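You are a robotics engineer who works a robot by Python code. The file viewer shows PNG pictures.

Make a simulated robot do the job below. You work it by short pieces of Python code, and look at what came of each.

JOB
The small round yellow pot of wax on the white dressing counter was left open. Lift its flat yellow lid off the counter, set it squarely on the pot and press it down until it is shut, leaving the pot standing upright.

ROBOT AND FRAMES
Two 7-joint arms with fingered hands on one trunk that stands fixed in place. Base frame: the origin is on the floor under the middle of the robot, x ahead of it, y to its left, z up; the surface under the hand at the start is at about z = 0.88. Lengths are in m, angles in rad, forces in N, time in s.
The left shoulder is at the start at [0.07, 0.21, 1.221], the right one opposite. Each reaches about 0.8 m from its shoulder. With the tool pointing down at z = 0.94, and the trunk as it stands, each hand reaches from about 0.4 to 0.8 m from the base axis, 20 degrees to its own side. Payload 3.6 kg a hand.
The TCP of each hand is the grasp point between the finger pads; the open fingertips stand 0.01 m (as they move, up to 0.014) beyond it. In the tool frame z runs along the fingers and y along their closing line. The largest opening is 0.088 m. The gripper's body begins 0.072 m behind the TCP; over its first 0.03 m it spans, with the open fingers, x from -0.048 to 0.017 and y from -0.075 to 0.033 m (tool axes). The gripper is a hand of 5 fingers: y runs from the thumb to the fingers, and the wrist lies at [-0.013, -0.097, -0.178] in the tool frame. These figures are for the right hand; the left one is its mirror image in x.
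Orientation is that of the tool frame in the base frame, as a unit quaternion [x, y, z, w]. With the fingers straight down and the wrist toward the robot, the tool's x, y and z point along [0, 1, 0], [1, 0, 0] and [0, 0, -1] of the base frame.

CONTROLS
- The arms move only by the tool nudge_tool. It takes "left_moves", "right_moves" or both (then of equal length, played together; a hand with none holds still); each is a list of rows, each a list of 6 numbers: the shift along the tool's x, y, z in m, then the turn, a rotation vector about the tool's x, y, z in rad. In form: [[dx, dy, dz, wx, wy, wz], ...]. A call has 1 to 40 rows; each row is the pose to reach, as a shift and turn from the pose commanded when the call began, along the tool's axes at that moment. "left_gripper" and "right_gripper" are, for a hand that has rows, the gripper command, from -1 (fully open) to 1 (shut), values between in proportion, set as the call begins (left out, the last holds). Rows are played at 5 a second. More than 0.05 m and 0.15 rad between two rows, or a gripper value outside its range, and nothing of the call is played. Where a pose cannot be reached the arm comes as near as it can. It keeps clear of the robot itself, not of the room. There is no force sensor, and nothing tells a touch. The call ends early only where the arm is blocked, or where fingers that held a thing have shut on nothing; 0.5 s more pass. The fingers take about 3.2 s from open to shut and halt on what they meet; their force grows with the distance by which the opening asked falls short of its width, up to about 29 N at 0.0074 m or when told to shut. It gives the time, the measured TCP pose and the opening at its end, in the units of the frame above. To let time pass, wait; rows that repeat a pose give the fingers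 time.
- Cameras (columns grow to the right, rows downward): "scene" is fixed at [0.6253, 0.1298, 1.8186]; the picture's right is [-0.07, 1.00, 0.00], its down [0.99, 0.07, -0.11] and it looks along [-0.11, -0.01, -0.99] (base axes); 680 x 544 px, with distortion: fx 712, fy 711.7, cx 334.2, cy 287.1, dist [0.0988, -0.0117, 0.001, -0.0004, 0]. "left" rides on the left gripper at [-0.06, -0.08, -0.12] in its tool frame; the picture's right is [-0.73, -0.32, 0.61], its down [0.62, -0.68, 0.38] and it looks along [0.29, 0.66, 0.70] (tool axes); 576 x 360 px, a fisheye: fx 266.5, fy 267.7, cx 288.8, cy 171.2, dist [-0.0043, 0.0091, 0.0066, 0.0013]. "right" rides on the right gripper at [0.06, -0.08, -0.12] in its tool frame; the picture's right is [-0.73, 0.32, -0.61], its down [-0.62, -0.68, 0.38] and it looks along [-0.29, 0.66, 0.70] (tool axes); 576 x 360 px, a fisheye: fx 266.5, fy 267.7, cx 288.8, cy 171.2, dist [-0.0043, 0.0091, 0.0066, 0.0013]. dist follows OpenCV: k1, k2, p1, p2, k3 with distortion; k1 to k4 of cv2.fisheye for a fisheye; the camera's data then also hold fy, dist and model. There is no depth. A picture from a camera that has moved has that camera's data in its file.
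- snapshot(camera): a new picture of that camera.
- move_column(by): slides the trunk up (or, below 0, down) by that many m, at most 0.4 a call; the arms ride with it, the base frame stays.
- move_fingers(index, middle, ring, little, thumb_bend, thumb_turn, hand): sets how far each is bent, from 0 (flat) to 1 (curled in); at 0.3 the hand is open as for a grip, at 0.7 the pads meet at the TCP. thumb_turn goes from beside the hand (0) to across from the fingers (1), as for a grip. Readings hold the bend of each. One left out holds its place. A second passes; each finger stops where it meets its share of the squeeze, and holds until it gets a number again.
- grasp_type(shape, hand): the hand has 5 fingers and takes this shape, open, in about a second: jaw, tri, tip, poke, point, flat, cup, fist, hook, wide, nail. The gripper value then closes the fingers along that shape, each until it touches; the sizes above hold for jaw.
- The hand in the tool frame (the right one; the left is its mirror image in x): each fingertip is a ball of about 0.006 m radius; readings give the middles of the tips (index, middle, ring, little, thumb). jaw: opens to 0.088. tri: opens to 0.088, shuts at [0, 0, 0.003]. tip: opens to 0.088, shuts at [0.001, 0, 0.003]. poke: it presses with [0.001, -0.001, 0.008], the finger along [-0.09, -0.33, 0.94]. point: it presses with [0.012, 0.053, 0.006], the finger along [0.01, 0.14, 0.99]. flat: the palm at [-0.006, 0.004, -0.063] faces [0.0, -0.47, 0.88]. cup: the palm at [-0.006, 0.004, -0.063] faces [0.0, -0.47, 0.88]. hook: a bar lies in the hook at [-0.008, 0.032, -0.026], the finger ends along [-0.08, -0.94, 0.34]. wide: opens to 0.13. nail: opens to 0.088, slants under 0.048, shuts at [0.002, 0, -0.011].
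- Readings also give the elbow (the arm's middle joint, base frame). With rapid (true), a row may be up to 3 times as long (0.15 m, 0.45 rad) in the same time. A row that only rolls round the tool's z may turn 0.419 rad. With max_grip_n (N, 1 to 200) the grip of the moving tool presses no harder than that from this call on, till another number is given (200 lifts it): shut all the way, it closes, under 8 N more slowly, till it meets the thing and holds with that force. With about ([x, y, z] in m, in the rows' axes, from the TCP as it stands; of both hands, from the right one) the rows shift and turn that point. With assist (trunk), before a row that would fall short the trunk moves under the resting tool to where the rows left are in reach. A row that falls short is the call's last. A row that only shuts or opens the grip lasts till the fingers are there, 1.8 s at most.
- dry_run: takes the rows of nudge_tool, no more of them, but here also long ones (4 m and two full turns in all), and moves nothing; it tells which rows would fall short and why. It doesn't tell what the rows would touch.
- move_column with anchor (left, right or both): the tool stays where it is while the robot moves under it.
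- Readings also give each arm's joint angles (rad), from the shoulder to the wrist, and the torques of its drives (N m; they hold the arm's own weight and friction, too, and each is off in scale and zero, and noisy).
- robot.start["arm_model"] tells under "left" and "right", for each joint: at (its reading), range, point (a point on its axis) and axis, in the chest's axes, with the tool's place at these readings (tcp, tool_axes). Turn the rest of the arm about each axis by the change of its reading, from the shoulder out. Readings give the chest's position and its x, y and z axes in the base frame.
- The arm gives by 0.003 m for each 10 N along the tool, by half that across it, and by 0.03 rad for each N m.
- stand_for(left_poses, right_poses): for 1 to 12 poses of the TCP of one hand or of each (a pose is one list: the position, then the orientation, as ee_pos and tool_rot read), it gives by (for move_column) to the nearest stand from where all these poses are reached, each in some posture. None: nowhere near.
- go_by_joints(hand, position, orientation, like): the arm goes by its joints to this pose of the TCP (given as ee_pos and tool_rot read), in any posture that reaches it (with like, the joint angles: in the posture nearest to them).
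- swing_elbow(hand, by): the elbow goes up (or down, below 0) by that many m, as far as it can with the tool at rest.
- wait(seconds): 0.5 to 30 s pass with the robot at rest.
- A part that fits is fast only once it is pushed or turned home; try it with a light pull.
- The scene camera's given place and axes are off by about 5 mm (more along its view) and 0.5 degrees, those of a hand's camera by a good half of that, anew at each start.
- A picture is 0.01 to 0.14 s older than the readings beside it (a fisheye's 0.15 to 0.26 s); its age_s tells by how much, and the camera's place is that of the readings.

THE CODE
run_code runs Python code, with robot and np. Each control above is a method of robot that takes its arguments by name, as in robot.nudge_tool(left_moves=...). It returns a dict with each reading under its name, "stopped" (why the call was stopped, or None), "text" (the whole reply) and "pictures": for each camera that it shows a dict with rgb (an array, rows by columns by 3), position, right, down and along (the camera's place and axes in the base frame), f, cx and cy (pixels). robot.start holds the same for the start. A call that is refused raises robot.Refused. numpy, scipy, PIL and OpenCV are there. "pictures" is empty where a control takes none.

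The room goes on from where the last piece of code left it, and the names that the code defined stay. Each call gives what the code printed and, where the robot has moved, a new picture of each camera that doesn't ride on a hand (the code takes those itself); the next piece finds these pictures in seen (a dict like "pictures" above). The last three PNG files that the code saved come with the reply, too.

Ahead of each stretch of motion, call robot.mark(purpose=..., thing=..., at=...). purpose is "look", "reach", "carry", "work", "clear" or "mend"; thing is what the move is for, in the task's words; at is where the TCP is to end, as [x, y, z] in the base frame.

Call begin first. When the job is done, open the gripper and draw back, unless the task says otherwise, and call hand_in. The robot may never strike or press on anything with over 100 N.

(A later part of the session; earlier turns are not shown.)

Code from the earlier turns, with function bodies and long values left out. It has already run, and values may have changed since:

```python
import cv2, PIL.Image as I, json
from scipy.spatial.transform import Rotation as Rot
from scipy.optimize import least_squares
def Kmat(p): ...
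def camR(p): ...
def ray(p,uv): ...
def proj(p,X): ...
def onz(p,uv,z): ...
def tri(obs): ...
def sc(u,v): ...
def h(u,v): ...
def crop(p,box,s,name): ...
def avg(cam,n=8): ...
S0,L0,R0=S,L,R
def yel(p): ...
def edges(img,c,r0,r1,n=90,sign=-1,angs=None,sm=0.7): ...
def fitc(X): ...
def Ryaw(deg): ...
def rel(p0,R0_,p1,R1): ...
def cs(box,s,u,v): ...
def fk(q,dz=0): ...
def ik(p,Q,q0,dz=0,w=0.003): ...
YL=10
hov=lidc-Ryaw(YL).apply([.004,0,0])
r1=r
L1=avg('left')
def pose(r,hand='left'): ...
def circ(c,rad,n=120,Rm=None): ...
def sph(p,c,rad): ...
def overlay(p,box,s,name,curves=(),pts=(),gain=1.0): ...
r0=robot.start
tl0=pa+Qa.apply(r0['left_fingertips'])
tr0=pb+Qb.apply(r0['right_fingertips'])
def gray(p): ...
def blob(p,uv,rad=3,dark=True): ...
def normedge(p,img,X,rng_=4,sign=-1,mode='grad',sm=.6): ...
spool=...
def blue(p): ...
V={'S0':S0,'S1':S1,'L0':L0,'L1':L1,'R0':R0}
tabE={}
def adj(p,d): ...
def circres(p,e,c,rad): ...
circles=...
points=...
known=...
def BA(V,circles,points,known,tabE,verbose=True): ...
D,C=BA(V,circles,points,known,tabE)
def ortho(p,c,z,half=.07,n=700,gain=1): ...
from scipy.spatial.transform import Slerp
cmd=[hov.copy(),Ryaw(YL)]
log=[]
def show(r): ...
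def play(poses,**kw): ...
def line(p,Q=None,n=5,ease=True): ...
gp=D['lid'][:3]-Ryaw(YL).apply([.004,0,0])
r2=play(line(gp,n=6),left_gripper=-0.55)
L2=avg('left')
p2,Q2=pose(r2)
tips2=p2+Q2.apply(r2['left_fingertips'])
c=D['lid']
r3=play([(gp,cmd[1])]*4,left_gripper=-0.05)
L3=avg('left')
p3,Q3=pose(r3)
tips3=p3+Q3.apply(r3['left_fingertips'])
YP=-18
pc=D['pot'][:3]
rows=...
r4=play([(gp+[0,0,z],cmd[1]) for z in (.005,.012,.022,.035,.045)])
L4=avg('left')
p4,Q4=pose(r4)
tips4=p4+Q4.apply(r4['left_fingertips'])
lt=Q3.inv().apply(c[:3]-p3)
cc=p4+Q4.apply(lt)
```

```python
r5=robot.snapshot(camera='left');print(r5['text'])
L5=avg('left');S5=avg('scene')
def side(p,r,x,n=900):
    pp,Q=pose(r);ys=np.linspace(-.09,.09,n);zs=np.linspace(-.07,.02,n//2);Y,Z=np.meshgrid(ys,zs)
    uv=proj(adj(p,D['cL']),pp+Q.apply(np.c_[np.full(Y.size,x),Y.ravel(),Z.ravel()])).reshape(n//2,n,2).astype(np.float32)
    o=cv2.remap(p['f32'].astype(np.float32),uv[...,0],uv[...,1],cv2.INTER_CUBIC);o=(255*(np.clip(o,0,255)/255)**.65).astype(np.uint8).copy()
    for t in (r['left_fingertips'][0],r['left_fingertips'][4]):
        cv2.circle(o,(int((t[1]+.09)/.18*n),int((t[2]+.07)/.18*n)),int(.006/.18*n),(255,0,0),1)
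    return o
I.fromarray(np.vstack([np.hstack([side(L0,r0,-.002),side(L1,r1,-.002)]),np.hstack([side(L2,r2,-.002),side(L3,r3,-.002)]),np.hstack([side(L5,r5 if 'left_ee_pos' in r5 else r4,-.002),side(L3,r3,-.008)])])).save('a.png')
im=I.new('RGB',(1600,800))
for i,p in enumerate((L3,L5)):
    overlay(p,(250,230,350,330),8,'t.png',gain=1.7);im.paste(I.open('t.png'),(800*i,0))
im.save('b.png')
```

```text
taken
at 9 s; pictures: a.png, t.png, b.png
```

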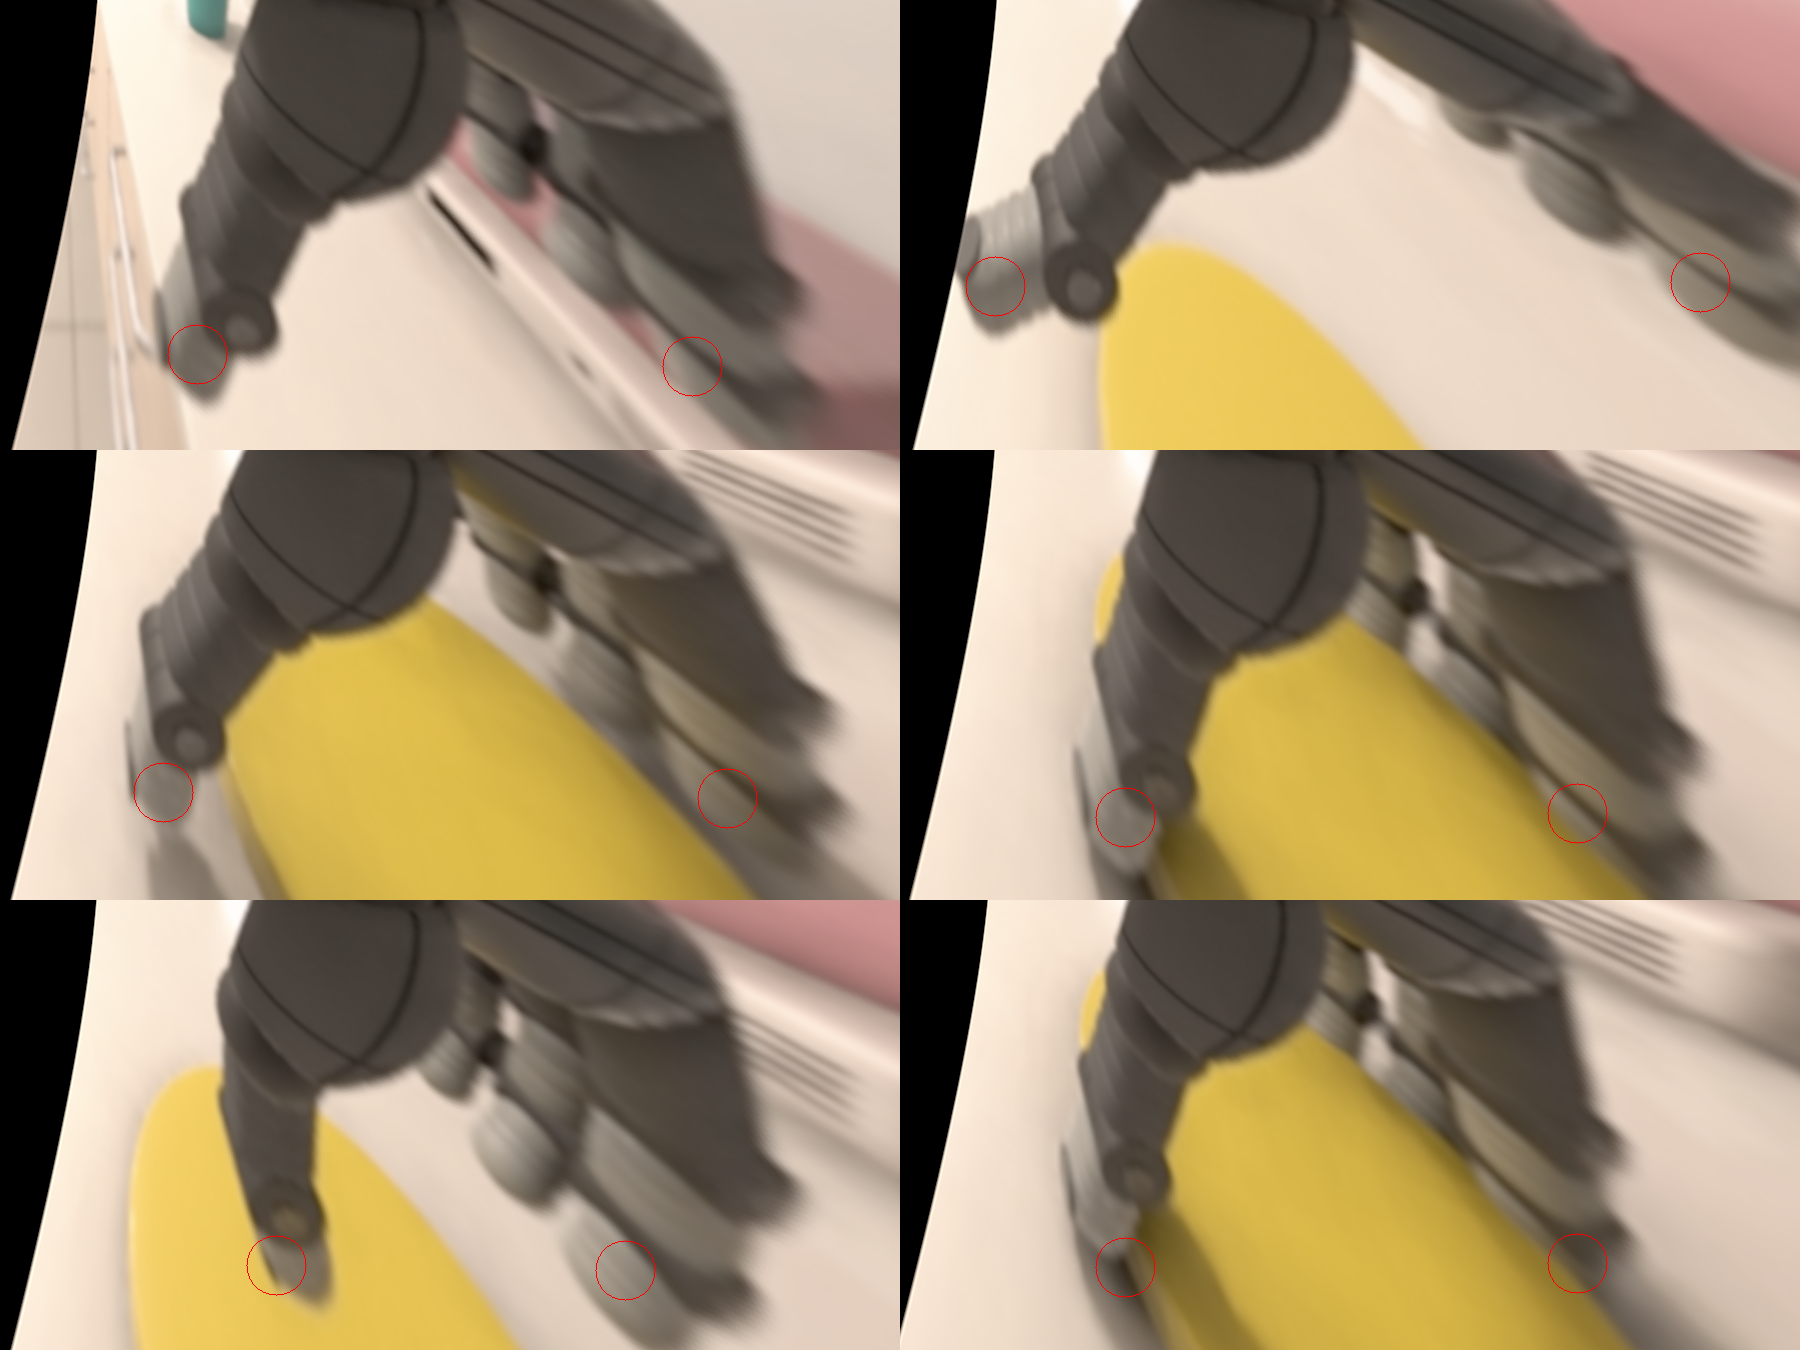

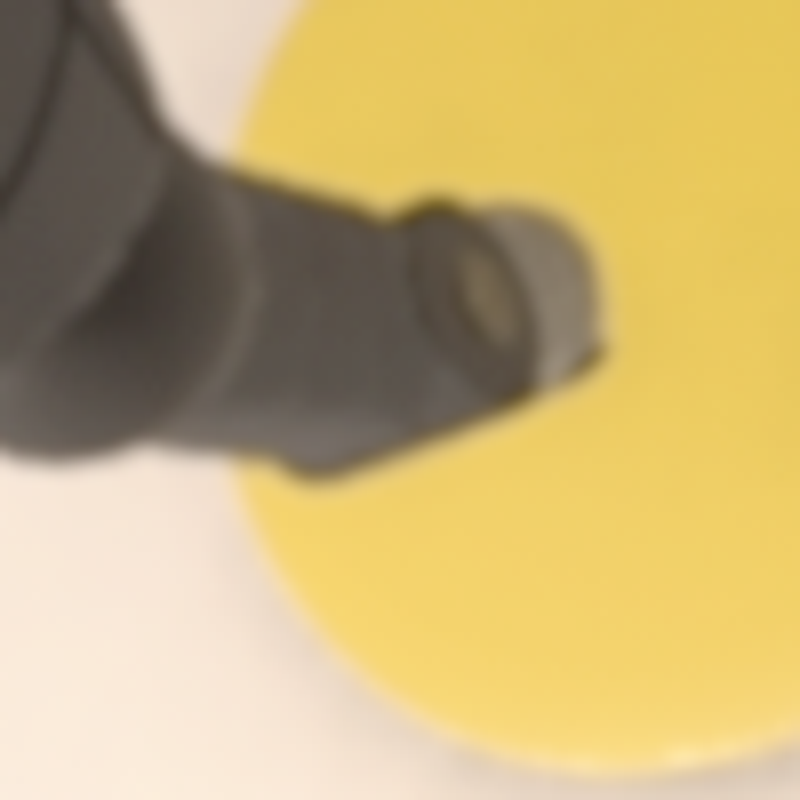

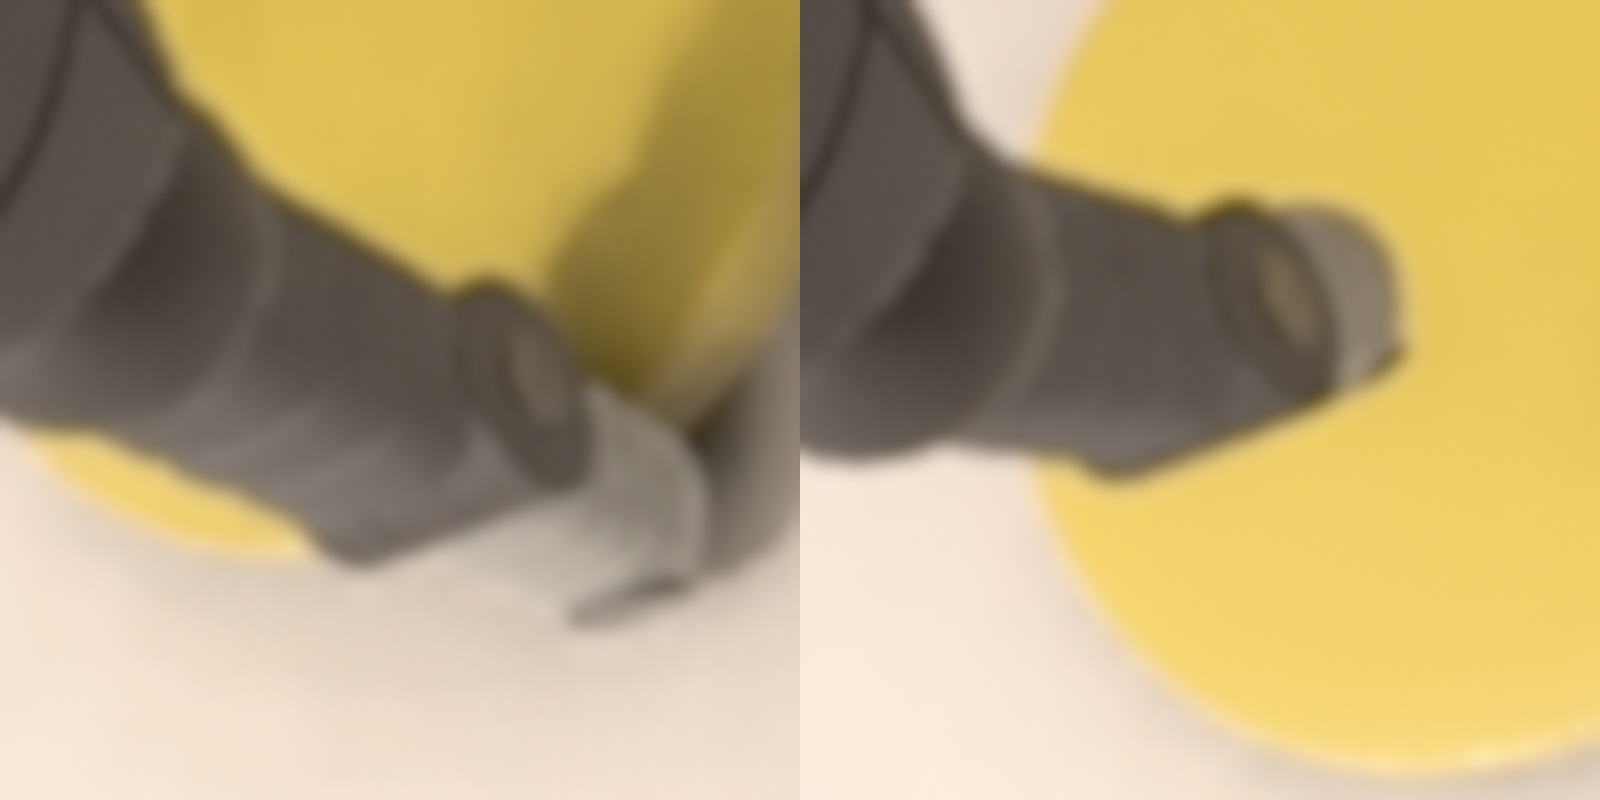

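```python
def sat(p):
    a=p['f32'];return ((a[...,0]+a[...,1])/2-a[...,2])/(a.sum(2)/3+5)*100
V.update({'L2':L2,'L5':L5,'S5':S5})
def CC(k): return adj(V[k],D['c'+k[0]])
def arc(c,rad,a0,a1,n=40):
    a=np.radians(np.linspace(a0,a1,n));return np.array(c)+np.c_[rad*np.cos(a),rad*np.sin(a),0*a]
e2=normedge(CC('L2'),yel(L2),arc(c[:3],c[3],-145,35),4,-1)[0]
circles['lid'][1]['L2']=e2
nl=np.array([.573,.372,.8904])
e5=normedge(CC('L5'),yel(L5),arc(nl,c[3],-230,55,60),8,-1)[0];print(fitc(onz(CC('L5'),e5,.8904)))
es5=normedge(CC('S5'),yel(S5),arc(nl,c[3],-175,0,40),4,-1)[0];print(fitc(onz(CC('S5'),es5,.8904)))
circles['lid2']=([.573,.372,.89,.0426],{'L5':e5,'S5':es5},.3)
for k in ('L2','L5'):
    uv=proj(CC(k),D['spool'])[0];print(k,uv,proj(CC(k),D['knob']))
    if uv[1]>5: spool[k]=blob(V[k],uv,5)
    uv=proj(CC(k),D['knob'])[0]
    if uv[1]>5: points['knob'][1][k]=blob(V[k],uv,1)
D,C=BA(V,circles,points,known,tabE)
c2=D['lid2'];c=D['lid']
overlay(C['L2'],(310,170,390,300),9,'l.png',[circ(c[:3]-[0,0,dz],c[3]) for dz in (0,.009)],gain=1.5)
I.fromarray(np.clip(sat(L2)[170:300,310:390]*2.2,0,255).astype(np.uint8)).resize((720,1170),I.BICUBIC).save('a.png')
```

```text
(array([0.5715, 0.372 , 0.0427]), np.float64(0.00017076521371292393))
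(array([0.5724, 0.3719, 0.0424]), np.float64(9.511873222885689e-05))
L2 [434.9477  -4.8882] [[287.0468   8.7708]]
L5 [447.3822  34.0292] [[312.3927  37.9349]]
lid S0 -0.08 0.11
lid L0 -0.05 0.25
lid L1 -0.22 0.34
lid L2 0.17 0.28
pot S0 0.37 0.39
pot L0 -0.5 0.56
pot R0 -0.33 0.52
ring S0 -0.42 0.79
ring L0 -0.23 0.21
ring L1 0.38 0.83
ring R0 -0.06 0.48
lid2 L5 -0.09 0.27
lid2 S5 0.11 0.12
spool S0 [-0.12 -0.  ]
spool L0 [0.35 0.03]
spool R0 [-0.08 -0.02]
spool L1 [0.02 0.11]
spool L5 [-0.23 -0.11]
switch S0 [0.04 0.21]
switch R0 [-0.52  0.19]
switch L0 [ 0.16 -0.47]
knob S0 [-0.09  0.53]
knob L1 [0.05 0.28]
knob L0 [0.42 1.3 ]
knob L2 [-0.25 -0.76]
knob L5 [0.17 0.15]
tip L1 [-0.8 -0.1]
tip L1 [ 0.2 -0.2]
tip L1 [ 0.5 -0.7]
tip L1 [-2.9  0.7]
tip L0 [1.2 0.8]
tip L0 [ 0.7 -0.5]
tip L0 [1.5 1.2]
tip L0 [-0.2  0.8]
tip R0 [ 1.4 -0.8]
tip R0 [0.8 0. ]
tip R0 [-1.   0.1]
tip R0 [-0.6 -0.8]
tip S1 [-0.4 -0.7]
tip S1 [-0.1  1. ]
tip S1 [-0.6  0.3]
tab S0 -0.0001
tab L0 -0.0
tab L1 0.0001
tab R0 0.0
cS [ 0.0009 -0.0002  0.0033 -0.0005  0.0085  0.0022] +- [0.0039 0.0039 0.0024 0.0044 0.0042 0.0034]
cL [ 0.0029  0.0013  0.0004  0.0056 -0.0049  0.0012] +- [0.0005 0.0006 0.0008 0.0025 0.0023 0.003 ]
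cR [ 0.0031 -0.0016 -0.0001  0.0001 -0.0027 -0.0058] +- [0.0009 0.0012 0.0014 0.0052 0.004  0.0027]
vL0 [ 0.0001  0.0001  0.0001 -0.0004 -0.0002  0.0001] +- [0.0003 0.0003 0.0003 0.0013 0.0013 0.0014]
vL1 [ 0.     -0.      0.      0.0002  0.0006  0.0008] +- [0.0002 0.0003 0.0003 0.0012 0.0012 0.0013]
vR0 [ 0.     -0.     -0.      0.     -0.0001 -0.0002] +- [0.0003 0.0003 0.0003 0.0015 0.0015 0.0015]
vL2 [ 0.      0.0001 -0.0002  0.0001 -0.     -0.0002] +- [0.0003 0.0003 0.0003 0.0014 0.0014 0.0014]
vL5 [-0.0001 -0.0001  0.0001  0.0004 -0.0005 -0.0006] +- [0.0003 0.0003 0.0003 0.0013 0.0013 0.0014]
lid [0.5894 0.3705 0.8907 0.0424] +- [0.0006 0.0006 0.0011 0.0003]
pot [0.7101 0.0085 0.9272 0.0359] +- [0.0015 0.0009 0.0018 0.0007]
ring [0.6811 0.3093 0.8812 0.0286] +- [0.001  0.0007 0.0014 0.0006]
lid2 [0.5722 0.3726 0.8895 0.0429] +- [0.0006 0.0009 0.0017 0.0005]
spool [0.6789 0.2105 0.8969] +- [0.001  0.0006 0.0011]
switch [0.7772 0.039  0.9157] +- [0.0018 0.0011 0.0023]
knob [0.743  0.3053 0.9247] +- [0.0012 0.0007 0.0011]
tab [0.4889 0.8763 0.0035] +- [0.0013 0.0027 0.0041]
cost 31.39141943874038
at 9 s; pictures: l.png, a.png
```

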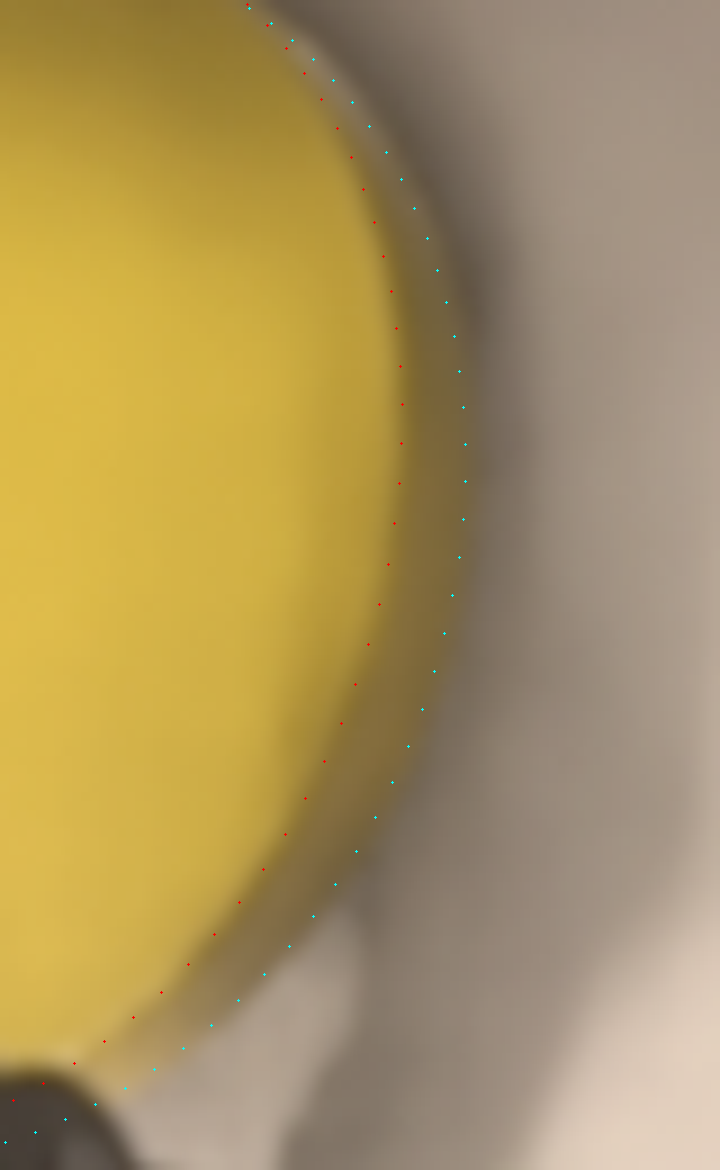

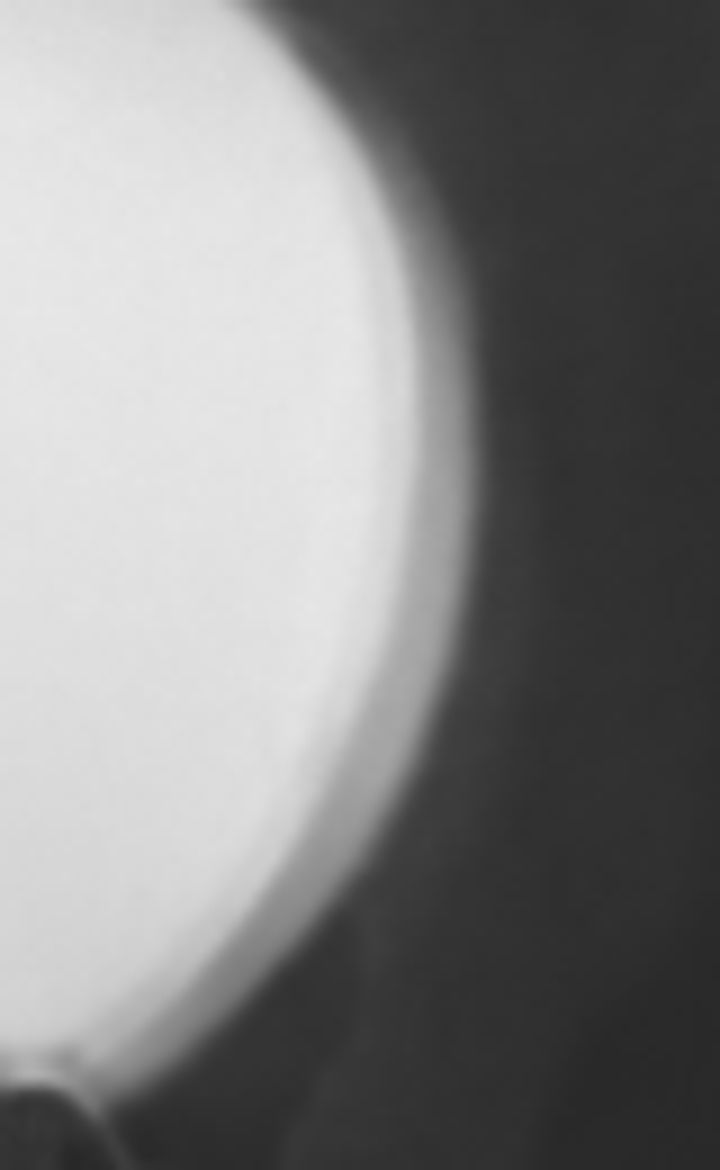

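```python
b=(200,100)
sh=onz(C['L5'],[cs(b,4,667,556)],.8907)[0];th=onz(C['L5'],[cs(b,4,458,668)],.923)[0];print(sh,th,(sh-th)/.0323)
sh2=onz(C['L5'],[cs(b,4,463,293)],.88)[0];th2=onz(C['L5'],[cs(b,4,346,327)],.9228)[0];print(sh2,th2,(sh2-th2)/.0428)
for z in (.876,.878,.88,.882):
    s2=onz(C['L2'],[cs(b,4,606,822)],z)[0];print(z,(s2-tips2[4])/(tips2[4][2]-z))
def wrenchJ(r):
    a,_,pts,axs=fk(np.array(r['left_joint angles']));return np.c_[np.cross(axs,a-pts),axs]
J=wrenchJ(r3);print(J)
print(np.array(r3['left_joint torques'])-r2['left_joint torques'],np.array(r3['left_joint torques'])-r4['left_joint torques'])
overlay(adj(L3,D['cL']),(220,130,330,220),10,'l.png',[sph(L3,t,.006) for t in tips3],gain=1.7)
overlay(C['L5'],(220,130,330,220),10,'l2.png',gain=1.7)
overlay(C['L2'],(280,40,390,130),10,'l3.png',[circ([.6811,.3093,z],r) for z,r in ((.8812,.0286),)],gain=1.7)
```

```text
[0.5747 0.3399 0.8907] [0.5614 0.3626 0.923 ] [ 0.4106 -0.7019 -1.    ]
[0.6477 0.3644 0.88  ] [0.6216 0.3677 0.9228] [ 0.6095 -0.0756 -1.    ]
0.876 [ 0.1686 -0.2854 -1.    ]
0.878 [ 0.1771 -0.3928 -1.    ]
0.88 [ 0.1886 -0.5371 -1.    ]
0.882 [ 0.2048 -0.7416 -1.    ]
[[ 0.3285 -0.      0.518  -0.     -1.      0.    ]
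 [-0.1423  0.606   0.0618  0.3985 -0.      0.9172]
 [ 0.258  -0.0457  0.3854 -0.442  -0.8762  0.1921]
 [-0.0824 -0.4229  0.0482 -0.3215 -0.0452 -0.9458]
 [-0.0797 -0.1261 -0.0457 -0.8552  0.4428  0.2695]
 [ 0.1287 -0.138   0.0678 -0.5181 -0.7141 -0.4707]
 [ 0.015  -0.0275  0.0077 -0.5914 -0.0985  0.8004]]
[-2.12 -0.6  -1.95 -0.9   0.28 -0.17 -0.09] [-2.91 -0.64 -2.21 -0.2   0.15 -0.19  0.01]
at 9 s; pictures: l.png, l2.png, l3.png
```

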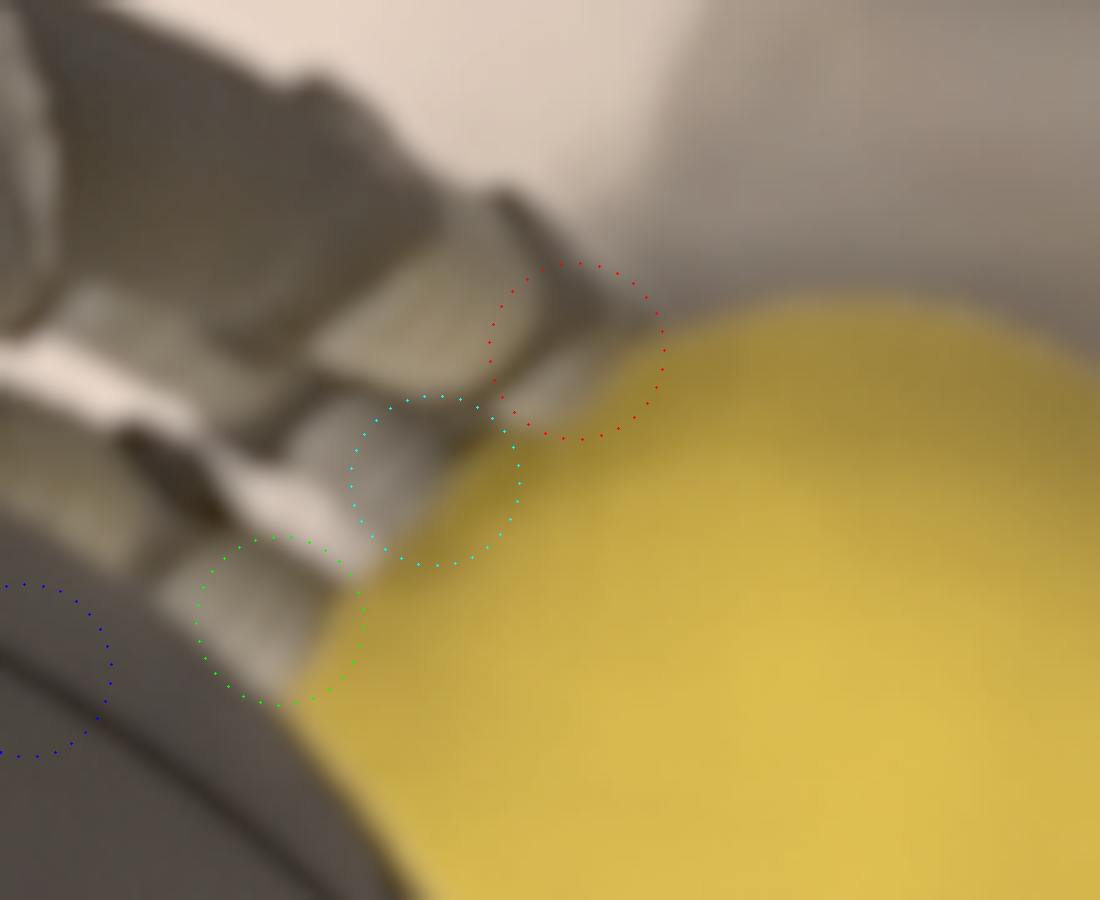

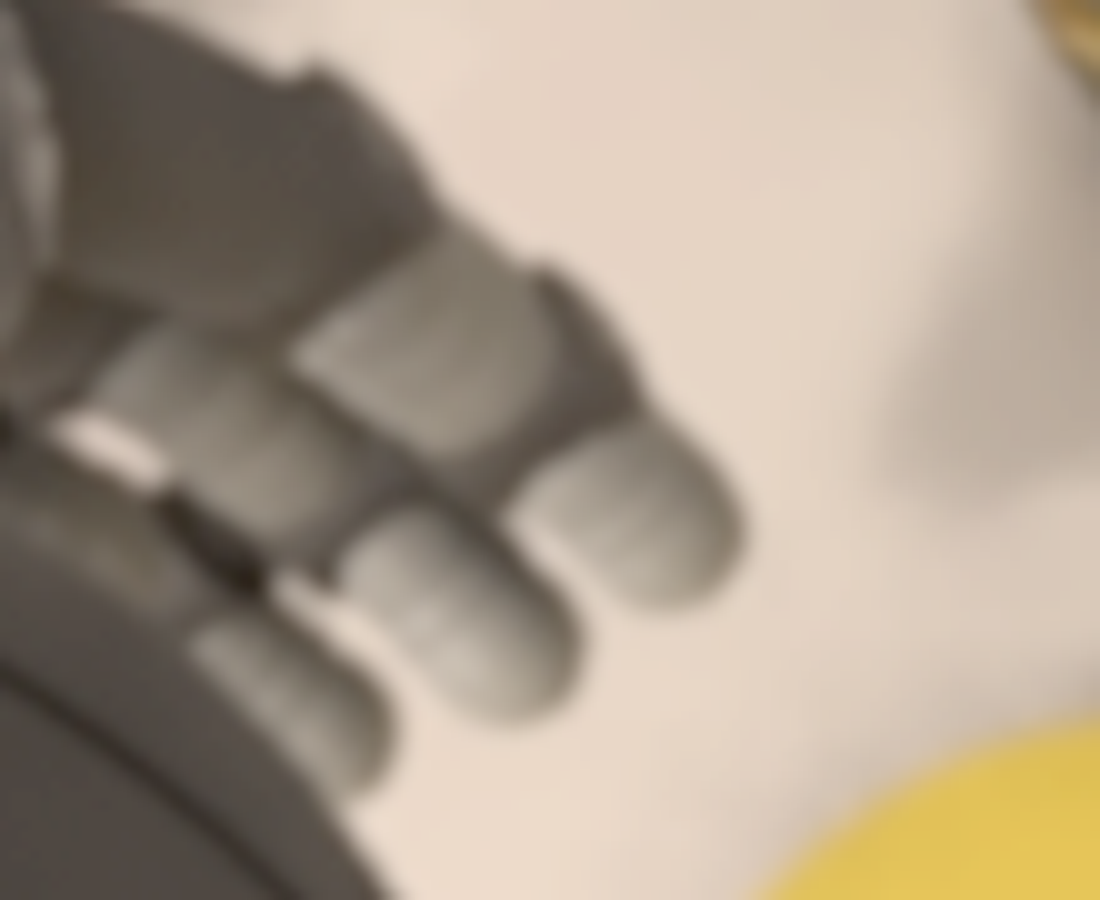

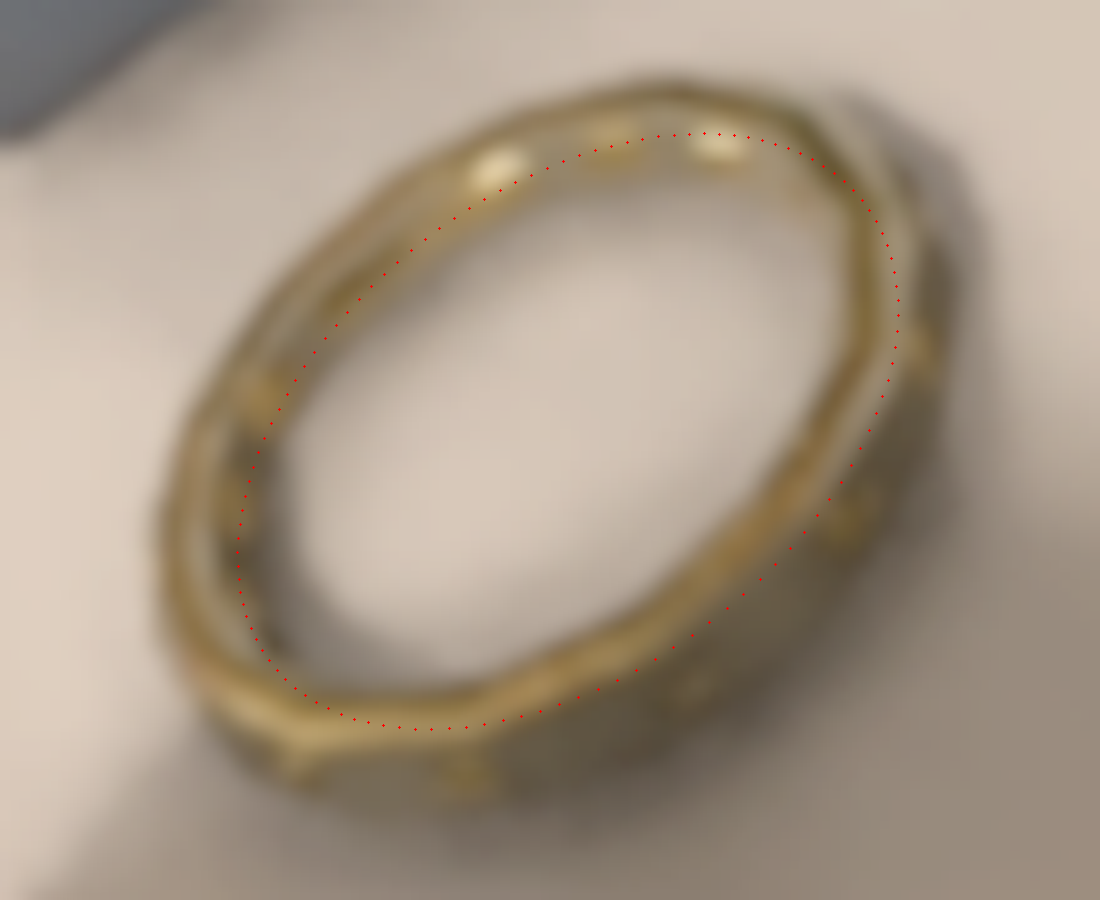

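```python
cmd[0],cmd[1]=pose(r4)
TILT=Rot.from_rotvec(np.radians([-1.0,1.5,0]))
lc=np.array([.5719,.3723,.891])
Qg=Ryaw(YL)*TILT
gp=lc-Ryaw(YL).apply([.001,-.0004,0]);gp[2]=.8892
robot.mark(purpose='mend',thing='flat yellow lid',at=gp.tolist())
r=robot.grasp_type(shape='tri',hand='left');show(r)
r6=play(line(gp+[0,0,.014],Qg,n=3)+[(gp+[0,0,z],Qg) for z in (.011,.006,.002,0)],max_grip_n=5)
L6=avg('left')
p6,Q6=pose(r6);tips6=p6+Q6.apply(r6['left_fingertips']);print(tips6)
overlay(adj(L6,D['cL']),(200,100,460,360),4,'l.png',[circ(lc,.0424),circ(lc-[0,0,.01],.0424)]+[sph(L6,t,.006) for t in tips6],gain=1.3)
```

```text
t 10.3 stopped None pos [0.5903 0.3664 0.9274] err [ 0.0003 -0.0001  0.0003] roterr [0. 0. 0.] w 0.082
 tips [[-0.0067, 0.0488, 0.0014], [0.0073, 0.0491, 0.0039], [0.0213, -0.0055, -0.0421], [0.0309, -0.0081, -0.0467], [-0.0004, -0.0503, 0.0013]] [0.31, 0.3, 0.92, 0.93, 0.34, 0.97]
 q [1.213, 1.101, -1.443, 1.585, 0.918, -0.902, 0.874] tau [10.82, 3.03, 6.04, 0.17, -0.31, 0.28, -0.02] [0.0031, 0.0006, 1.2215]
t 12.1 stopped None pos [0.5739 0.371  0.8889] err [ 0.0014 -0.0004 -0.0003] roterr [-0.0035 -0.0007 -0.0017] w 0.0819
 tips [[-0.0067, 0.0488, 0.0014], [0.0073, 0.0491, 0.0039], [0.0209, -0.006, -0.0459], [0.0299, -0.0081, -0.0509], [-0.0004, -0.0503, 0.0013]] [0.3, 0.3, 0.95, 0.95, 0.34, 0.97]
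 q [1.122, 1.121, -1.461, 1.614, 0.785, -0.84, 0.97] tau [9.79, 3.44, 6.12, 0.63, -0.35, 0.25, 0.02] [0.0029, 0.0006, 1.2215]
[[0.6231 0.3728 0.8882]
 [0.6211 0.3867 0.886 ]
 [0.5638 0.3894 0.9351]
 [0.5601 0.3978 0.9403]
 [0.5244 0.362  0.8867]]
at 12 s; pictures: scene, l.png
```

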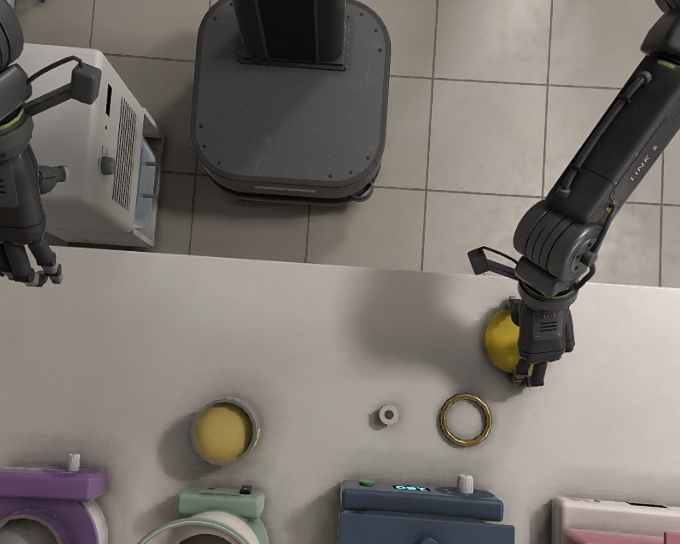

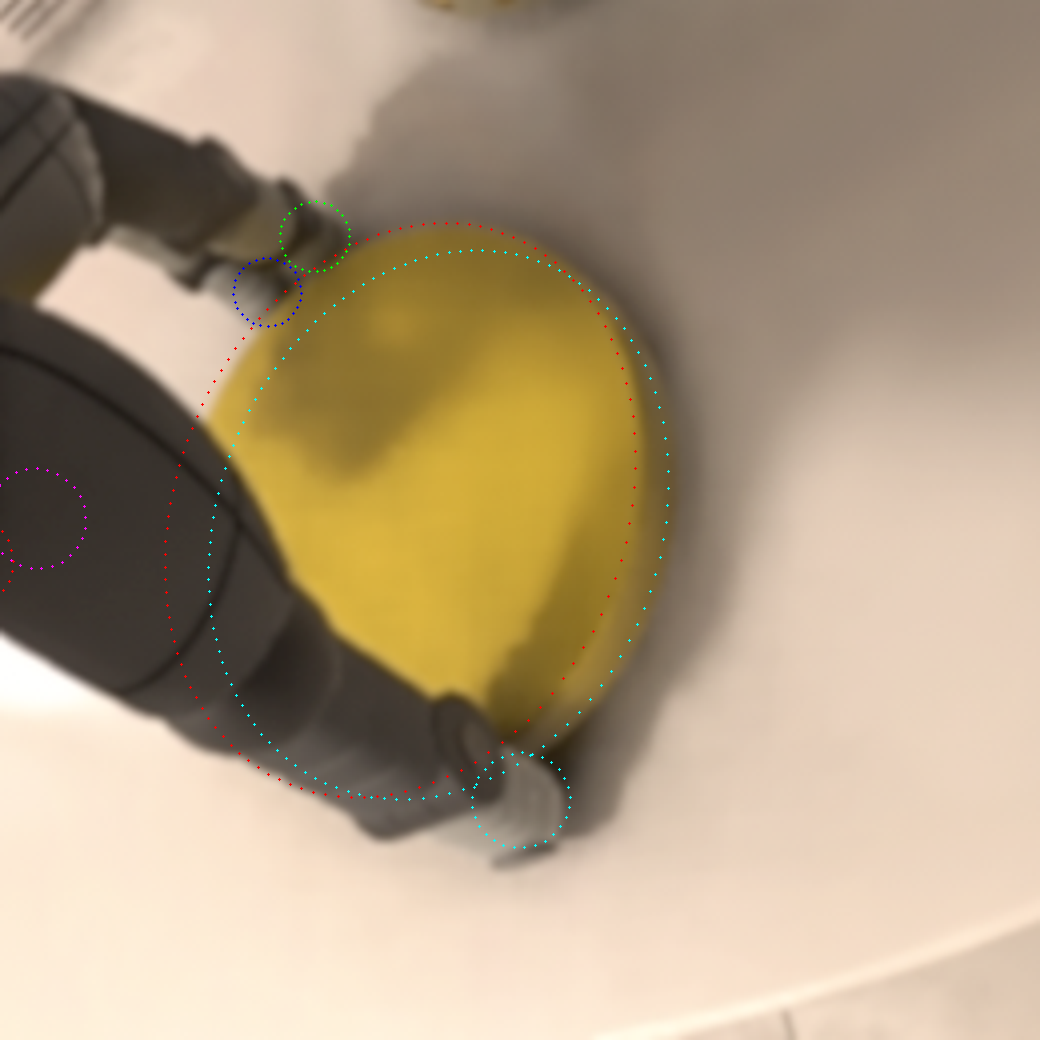

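```python
gp=gp+[0,0,-.002]
r7=play([(gp,Qg)])
p7,Q7=pose(r7);print(p7+Q7.apply(r7['left_fingertips']))
```

```text
t 12.4 stopped None pos [0.5739 0.3711 0.8886] err [ 0.0014 -0.0003  0.0014] roterr [-0.0033 -0.0036 -0.0005] w 0.0819
 tips [[-0.0084, 0.0491, 0.0023], [0.0073, 0.0491, 0.0039], [0.0209, -0.006, -0.0459], [0.0299, -0.0081, -0.0509], [-0.0004, -0.0503, 0.0013]] [0.3, 0.3, 0.95, 0.95, 0.34, 0.97]
 q [1.121, 1.121, -1.461, 1.614, 0.782, -0.836, 0.972] tau [8.5, 3.16, 5.09, 0.07, -0.15, 0.04, 0.05] [0.0027, 0.0005, 1.2215]
[[0.6237 0.3714 0.8871]
 [0.621  0.3869 0.8859]
 [0.5636 0.3895 0.9348]
 [0.5599 0.3978 0.94  ]
 [0.5245 0.362  0.8863]]
at 12 s; pictures: scene
```

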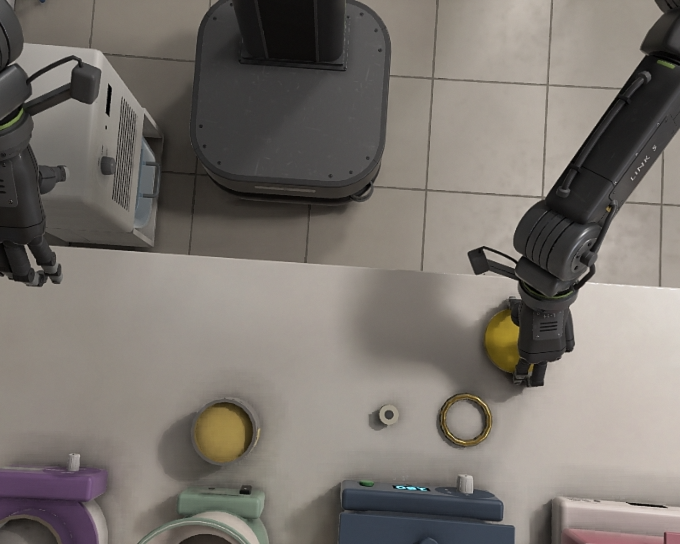

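```python
gp=gp+[0,0,.001]
r8=play([(gp,Qg)]*2,left_gripper=1,max_grip_n=5)
L8=avg('left')
p8,Q8=pose(r8);tips8=p8+Q8.apply(r8['left_fingertips']);print(tips8)
overlay(adj(L8,D['cL']),(200,100,460,360),4,'l.png',[circ(lc,.0424),circ(lc-[0,0,.01],.0424)]+[sph(L8,t,.006) for t in tips8],gain=1.3)
```

```text
t 13.3 stopped None pos [0.574  0.37   0.8886] err [ 0.0015 -0.0014  0.0004] roterr [-0.0061 -0.0038 -0.0005] w 0.0799
 tips [[-0.0067, 0.048, 0.003], [0.0076, 0.0471, 0.0035], [0.0212, -0.0065, -0.0481], [0.0308, -0.0073, -0.0526], [0.0002, -0.0471, 0.0028]] [0.31, 0.33, 0.96, 0.97, 0.37, 0.98]
 q [1.121, 1.119, -1.459, 1.614, 0.778, -0.838, 0.976] tau [8.1, 3.82, 4.5, 0.34, -0.08, -0.04, -0.03] [0.0026, 0.0003, 1.2215]
[[0.6225 0.3718 0.8864]
 [0.6191 0.3857 0.8862]
 [0.5631 0.3887 0.937 ]
 [0.5606 0.3979 0.9416]
 [0.5276 0.3621 0.8849]]
at 13 s; pictures: scene, l.png
```

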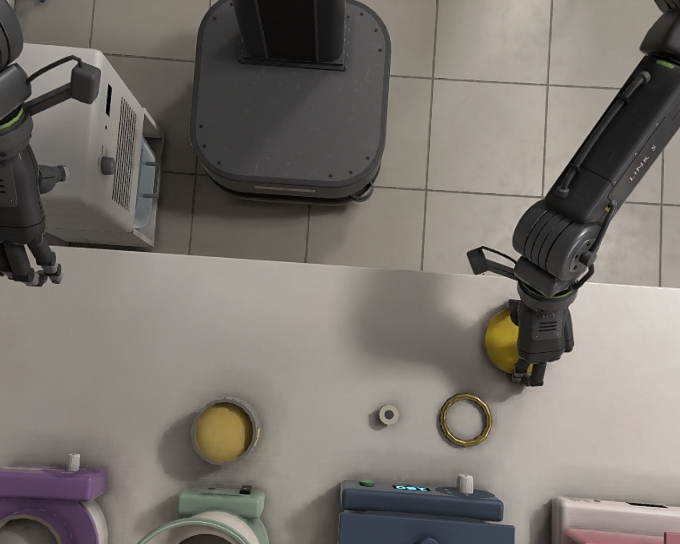

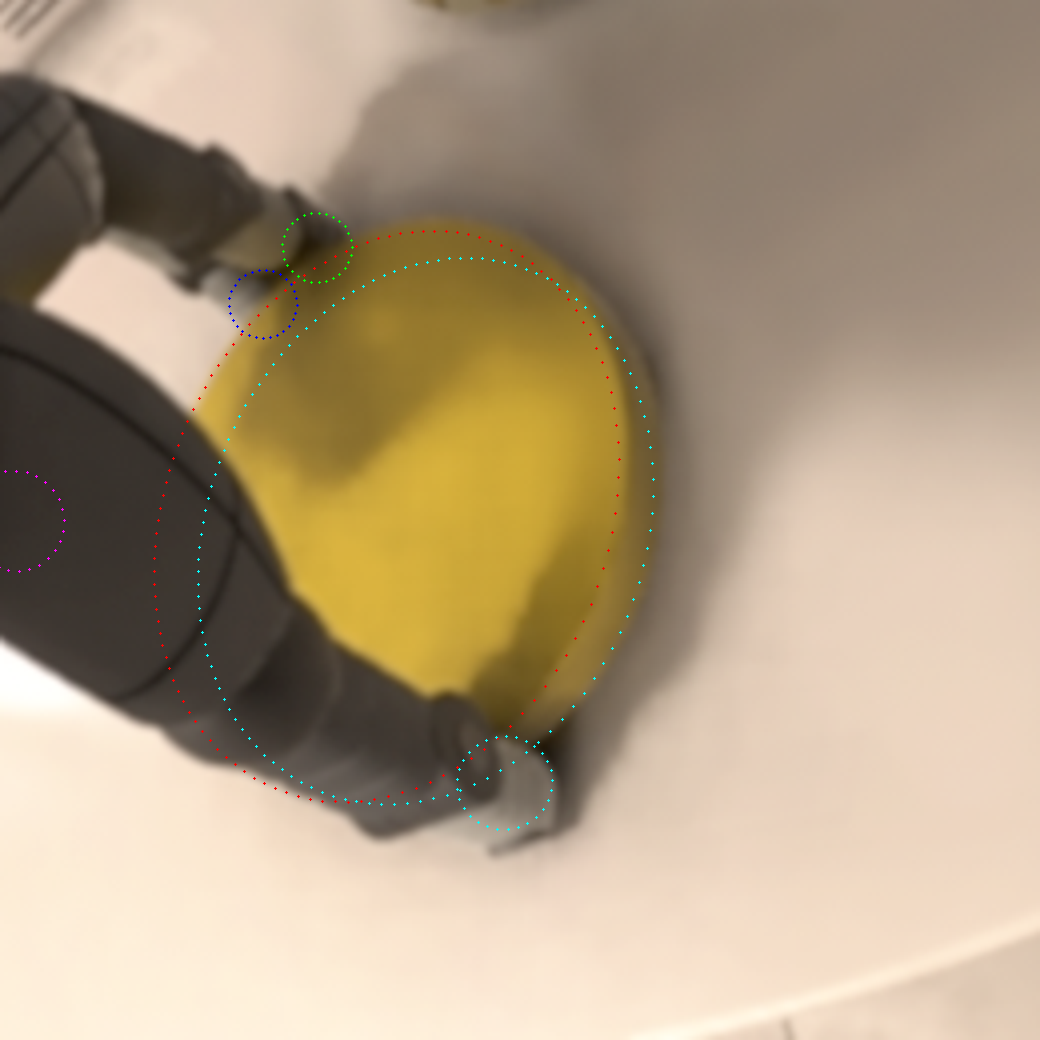

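```python
pc=D['pot'][:3]
robot.mark(purpose='carry',thing='flat yellow lid',at=[float(pc[0]),float(pc[1]),0.93])
r9=play([(gp+[0,0,z],Qg) for z in (.002,.007,.015,.023)])
L9=avg('left');S9=avg('scene')
p9,Q9=pose(r9);tips9=p9+Q9.apply(r9['left_fingertips'])
e8=normedge(adj(L8,D['cL']),sat(L8),arc(lc+[.002,0,0],.0424,-50,40),4,-1)[0]
e8b=normedge(adj(L8,D['cL']),yel(L8),arc(lc+[.002,0,0],.0424,-115,-50),4,-1)[0]
W=onz(adj(L8,D['cL']),np.r_[e8,e8b],.8907);s=least_squares(lambda q:np.hypot(W[:,0]-q[0],W[:,1]-q[1])-.0424,lc[:2]);print(s.x,np.std(s.fun))
lt=Q8.inv().apply(np.r_[s.x,.8907]-p8);print(lt)
cc=p9+Q9.apply(lt)
overlay(adj(L9,D['cL']),(200,100,460,360),4,'l.png',[circ(cc,.0424),circ(cc-[0,0,.0095],.0424)]+[sph(L9,t,.006) for t in tips9],gain=1.3)
```

```text
t 14.9 stopped stopped in row 4 (left hand): the held thing left the tool; the commanded pose is now the measured one pos [0.5741 0.3711 0.9119] err [ 0.0016 -0.0003  0.0007] roterr [-0.0035 -0.0007 -0.0032] w 0.0685
 tips [[-0.0063, 0.0403, 0.004], [0.0071, 0.0394, 0.0042], [0.0205, -0.007, -0.0476], [0.0311, -0.0057, -0.0513], [0.0004, -0.0358, 0.0029]] [0.36, 0.38, 0.95, 0.96, 0.43, 0.99]
 q [1.154, 1.143, -1.438, 1.653, 0.822, -0.887, 0.942] tau [10.47, 3.94, 5.78, 0.31, -0.31, 0.22, -0.01] [0.003, 0.0007, 1.2215]
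[0.5743 0.3708] 0.0011957548272813509
[ 0.0008  0.0005 -0.0021]
at 17 s; pictures: scene, l.png
```

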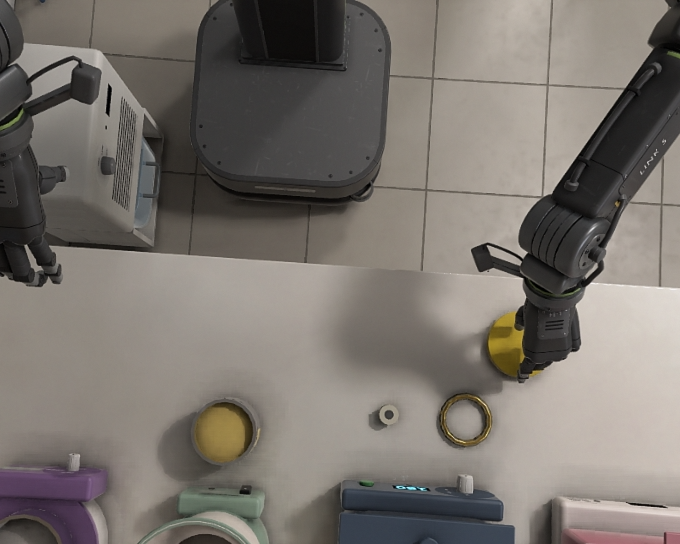

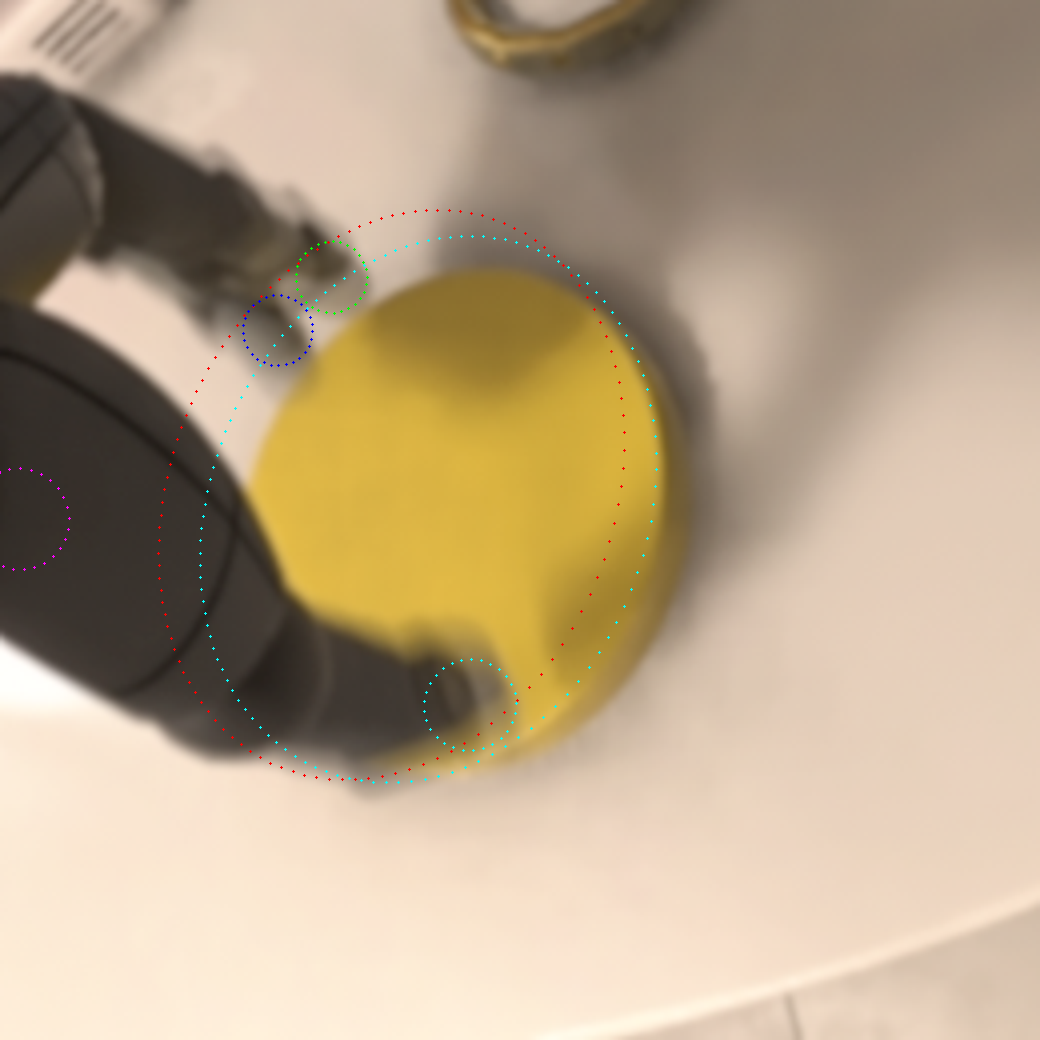

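```python
L10=avg('left');S10=avg('scene');R10=avg('right')
im=I.new('RGB',(1800,1000))
overlay(adj(S0,D['cS']),(545,195,635,295),10,'t.png',[sph(S0,t,.006) for t in tl0],gain=1.9);im.paste(I.open('t.png'),(0,0))
overlay(adj(S0,D['cS']),(0,195,90,295),10,'t.png',[sph(S0,t,.006) for t in tr0],gain=1.9);im.paste(I.open('t.png'),(900,0))
im.save('a.png')
overlay(adj(L10,D['cL']),(200,100,460,360),4,'l.png',gain=1.3)
im=I.new('RGB',(1800,1620))
for i,(p,r) in enumerate(((L0,r0),(L2,r2),(L6,r6),(L8,r8))):
    pp,Q=pose(r);overlay(adj(p,D['cL']),(210,115,310,205),9,'/tmp/t.jpg',[sph(p,t,.006) for t in pp+Q.apply(r['left_fingertips'])],gain=1.8);im.paste(I.open('/tmp/t.jpg'),(900*(i%2),810*(i//2)))
im.save('b.png')
```

```text
at 20 s; pictures: a.png, l.png, b.png
```

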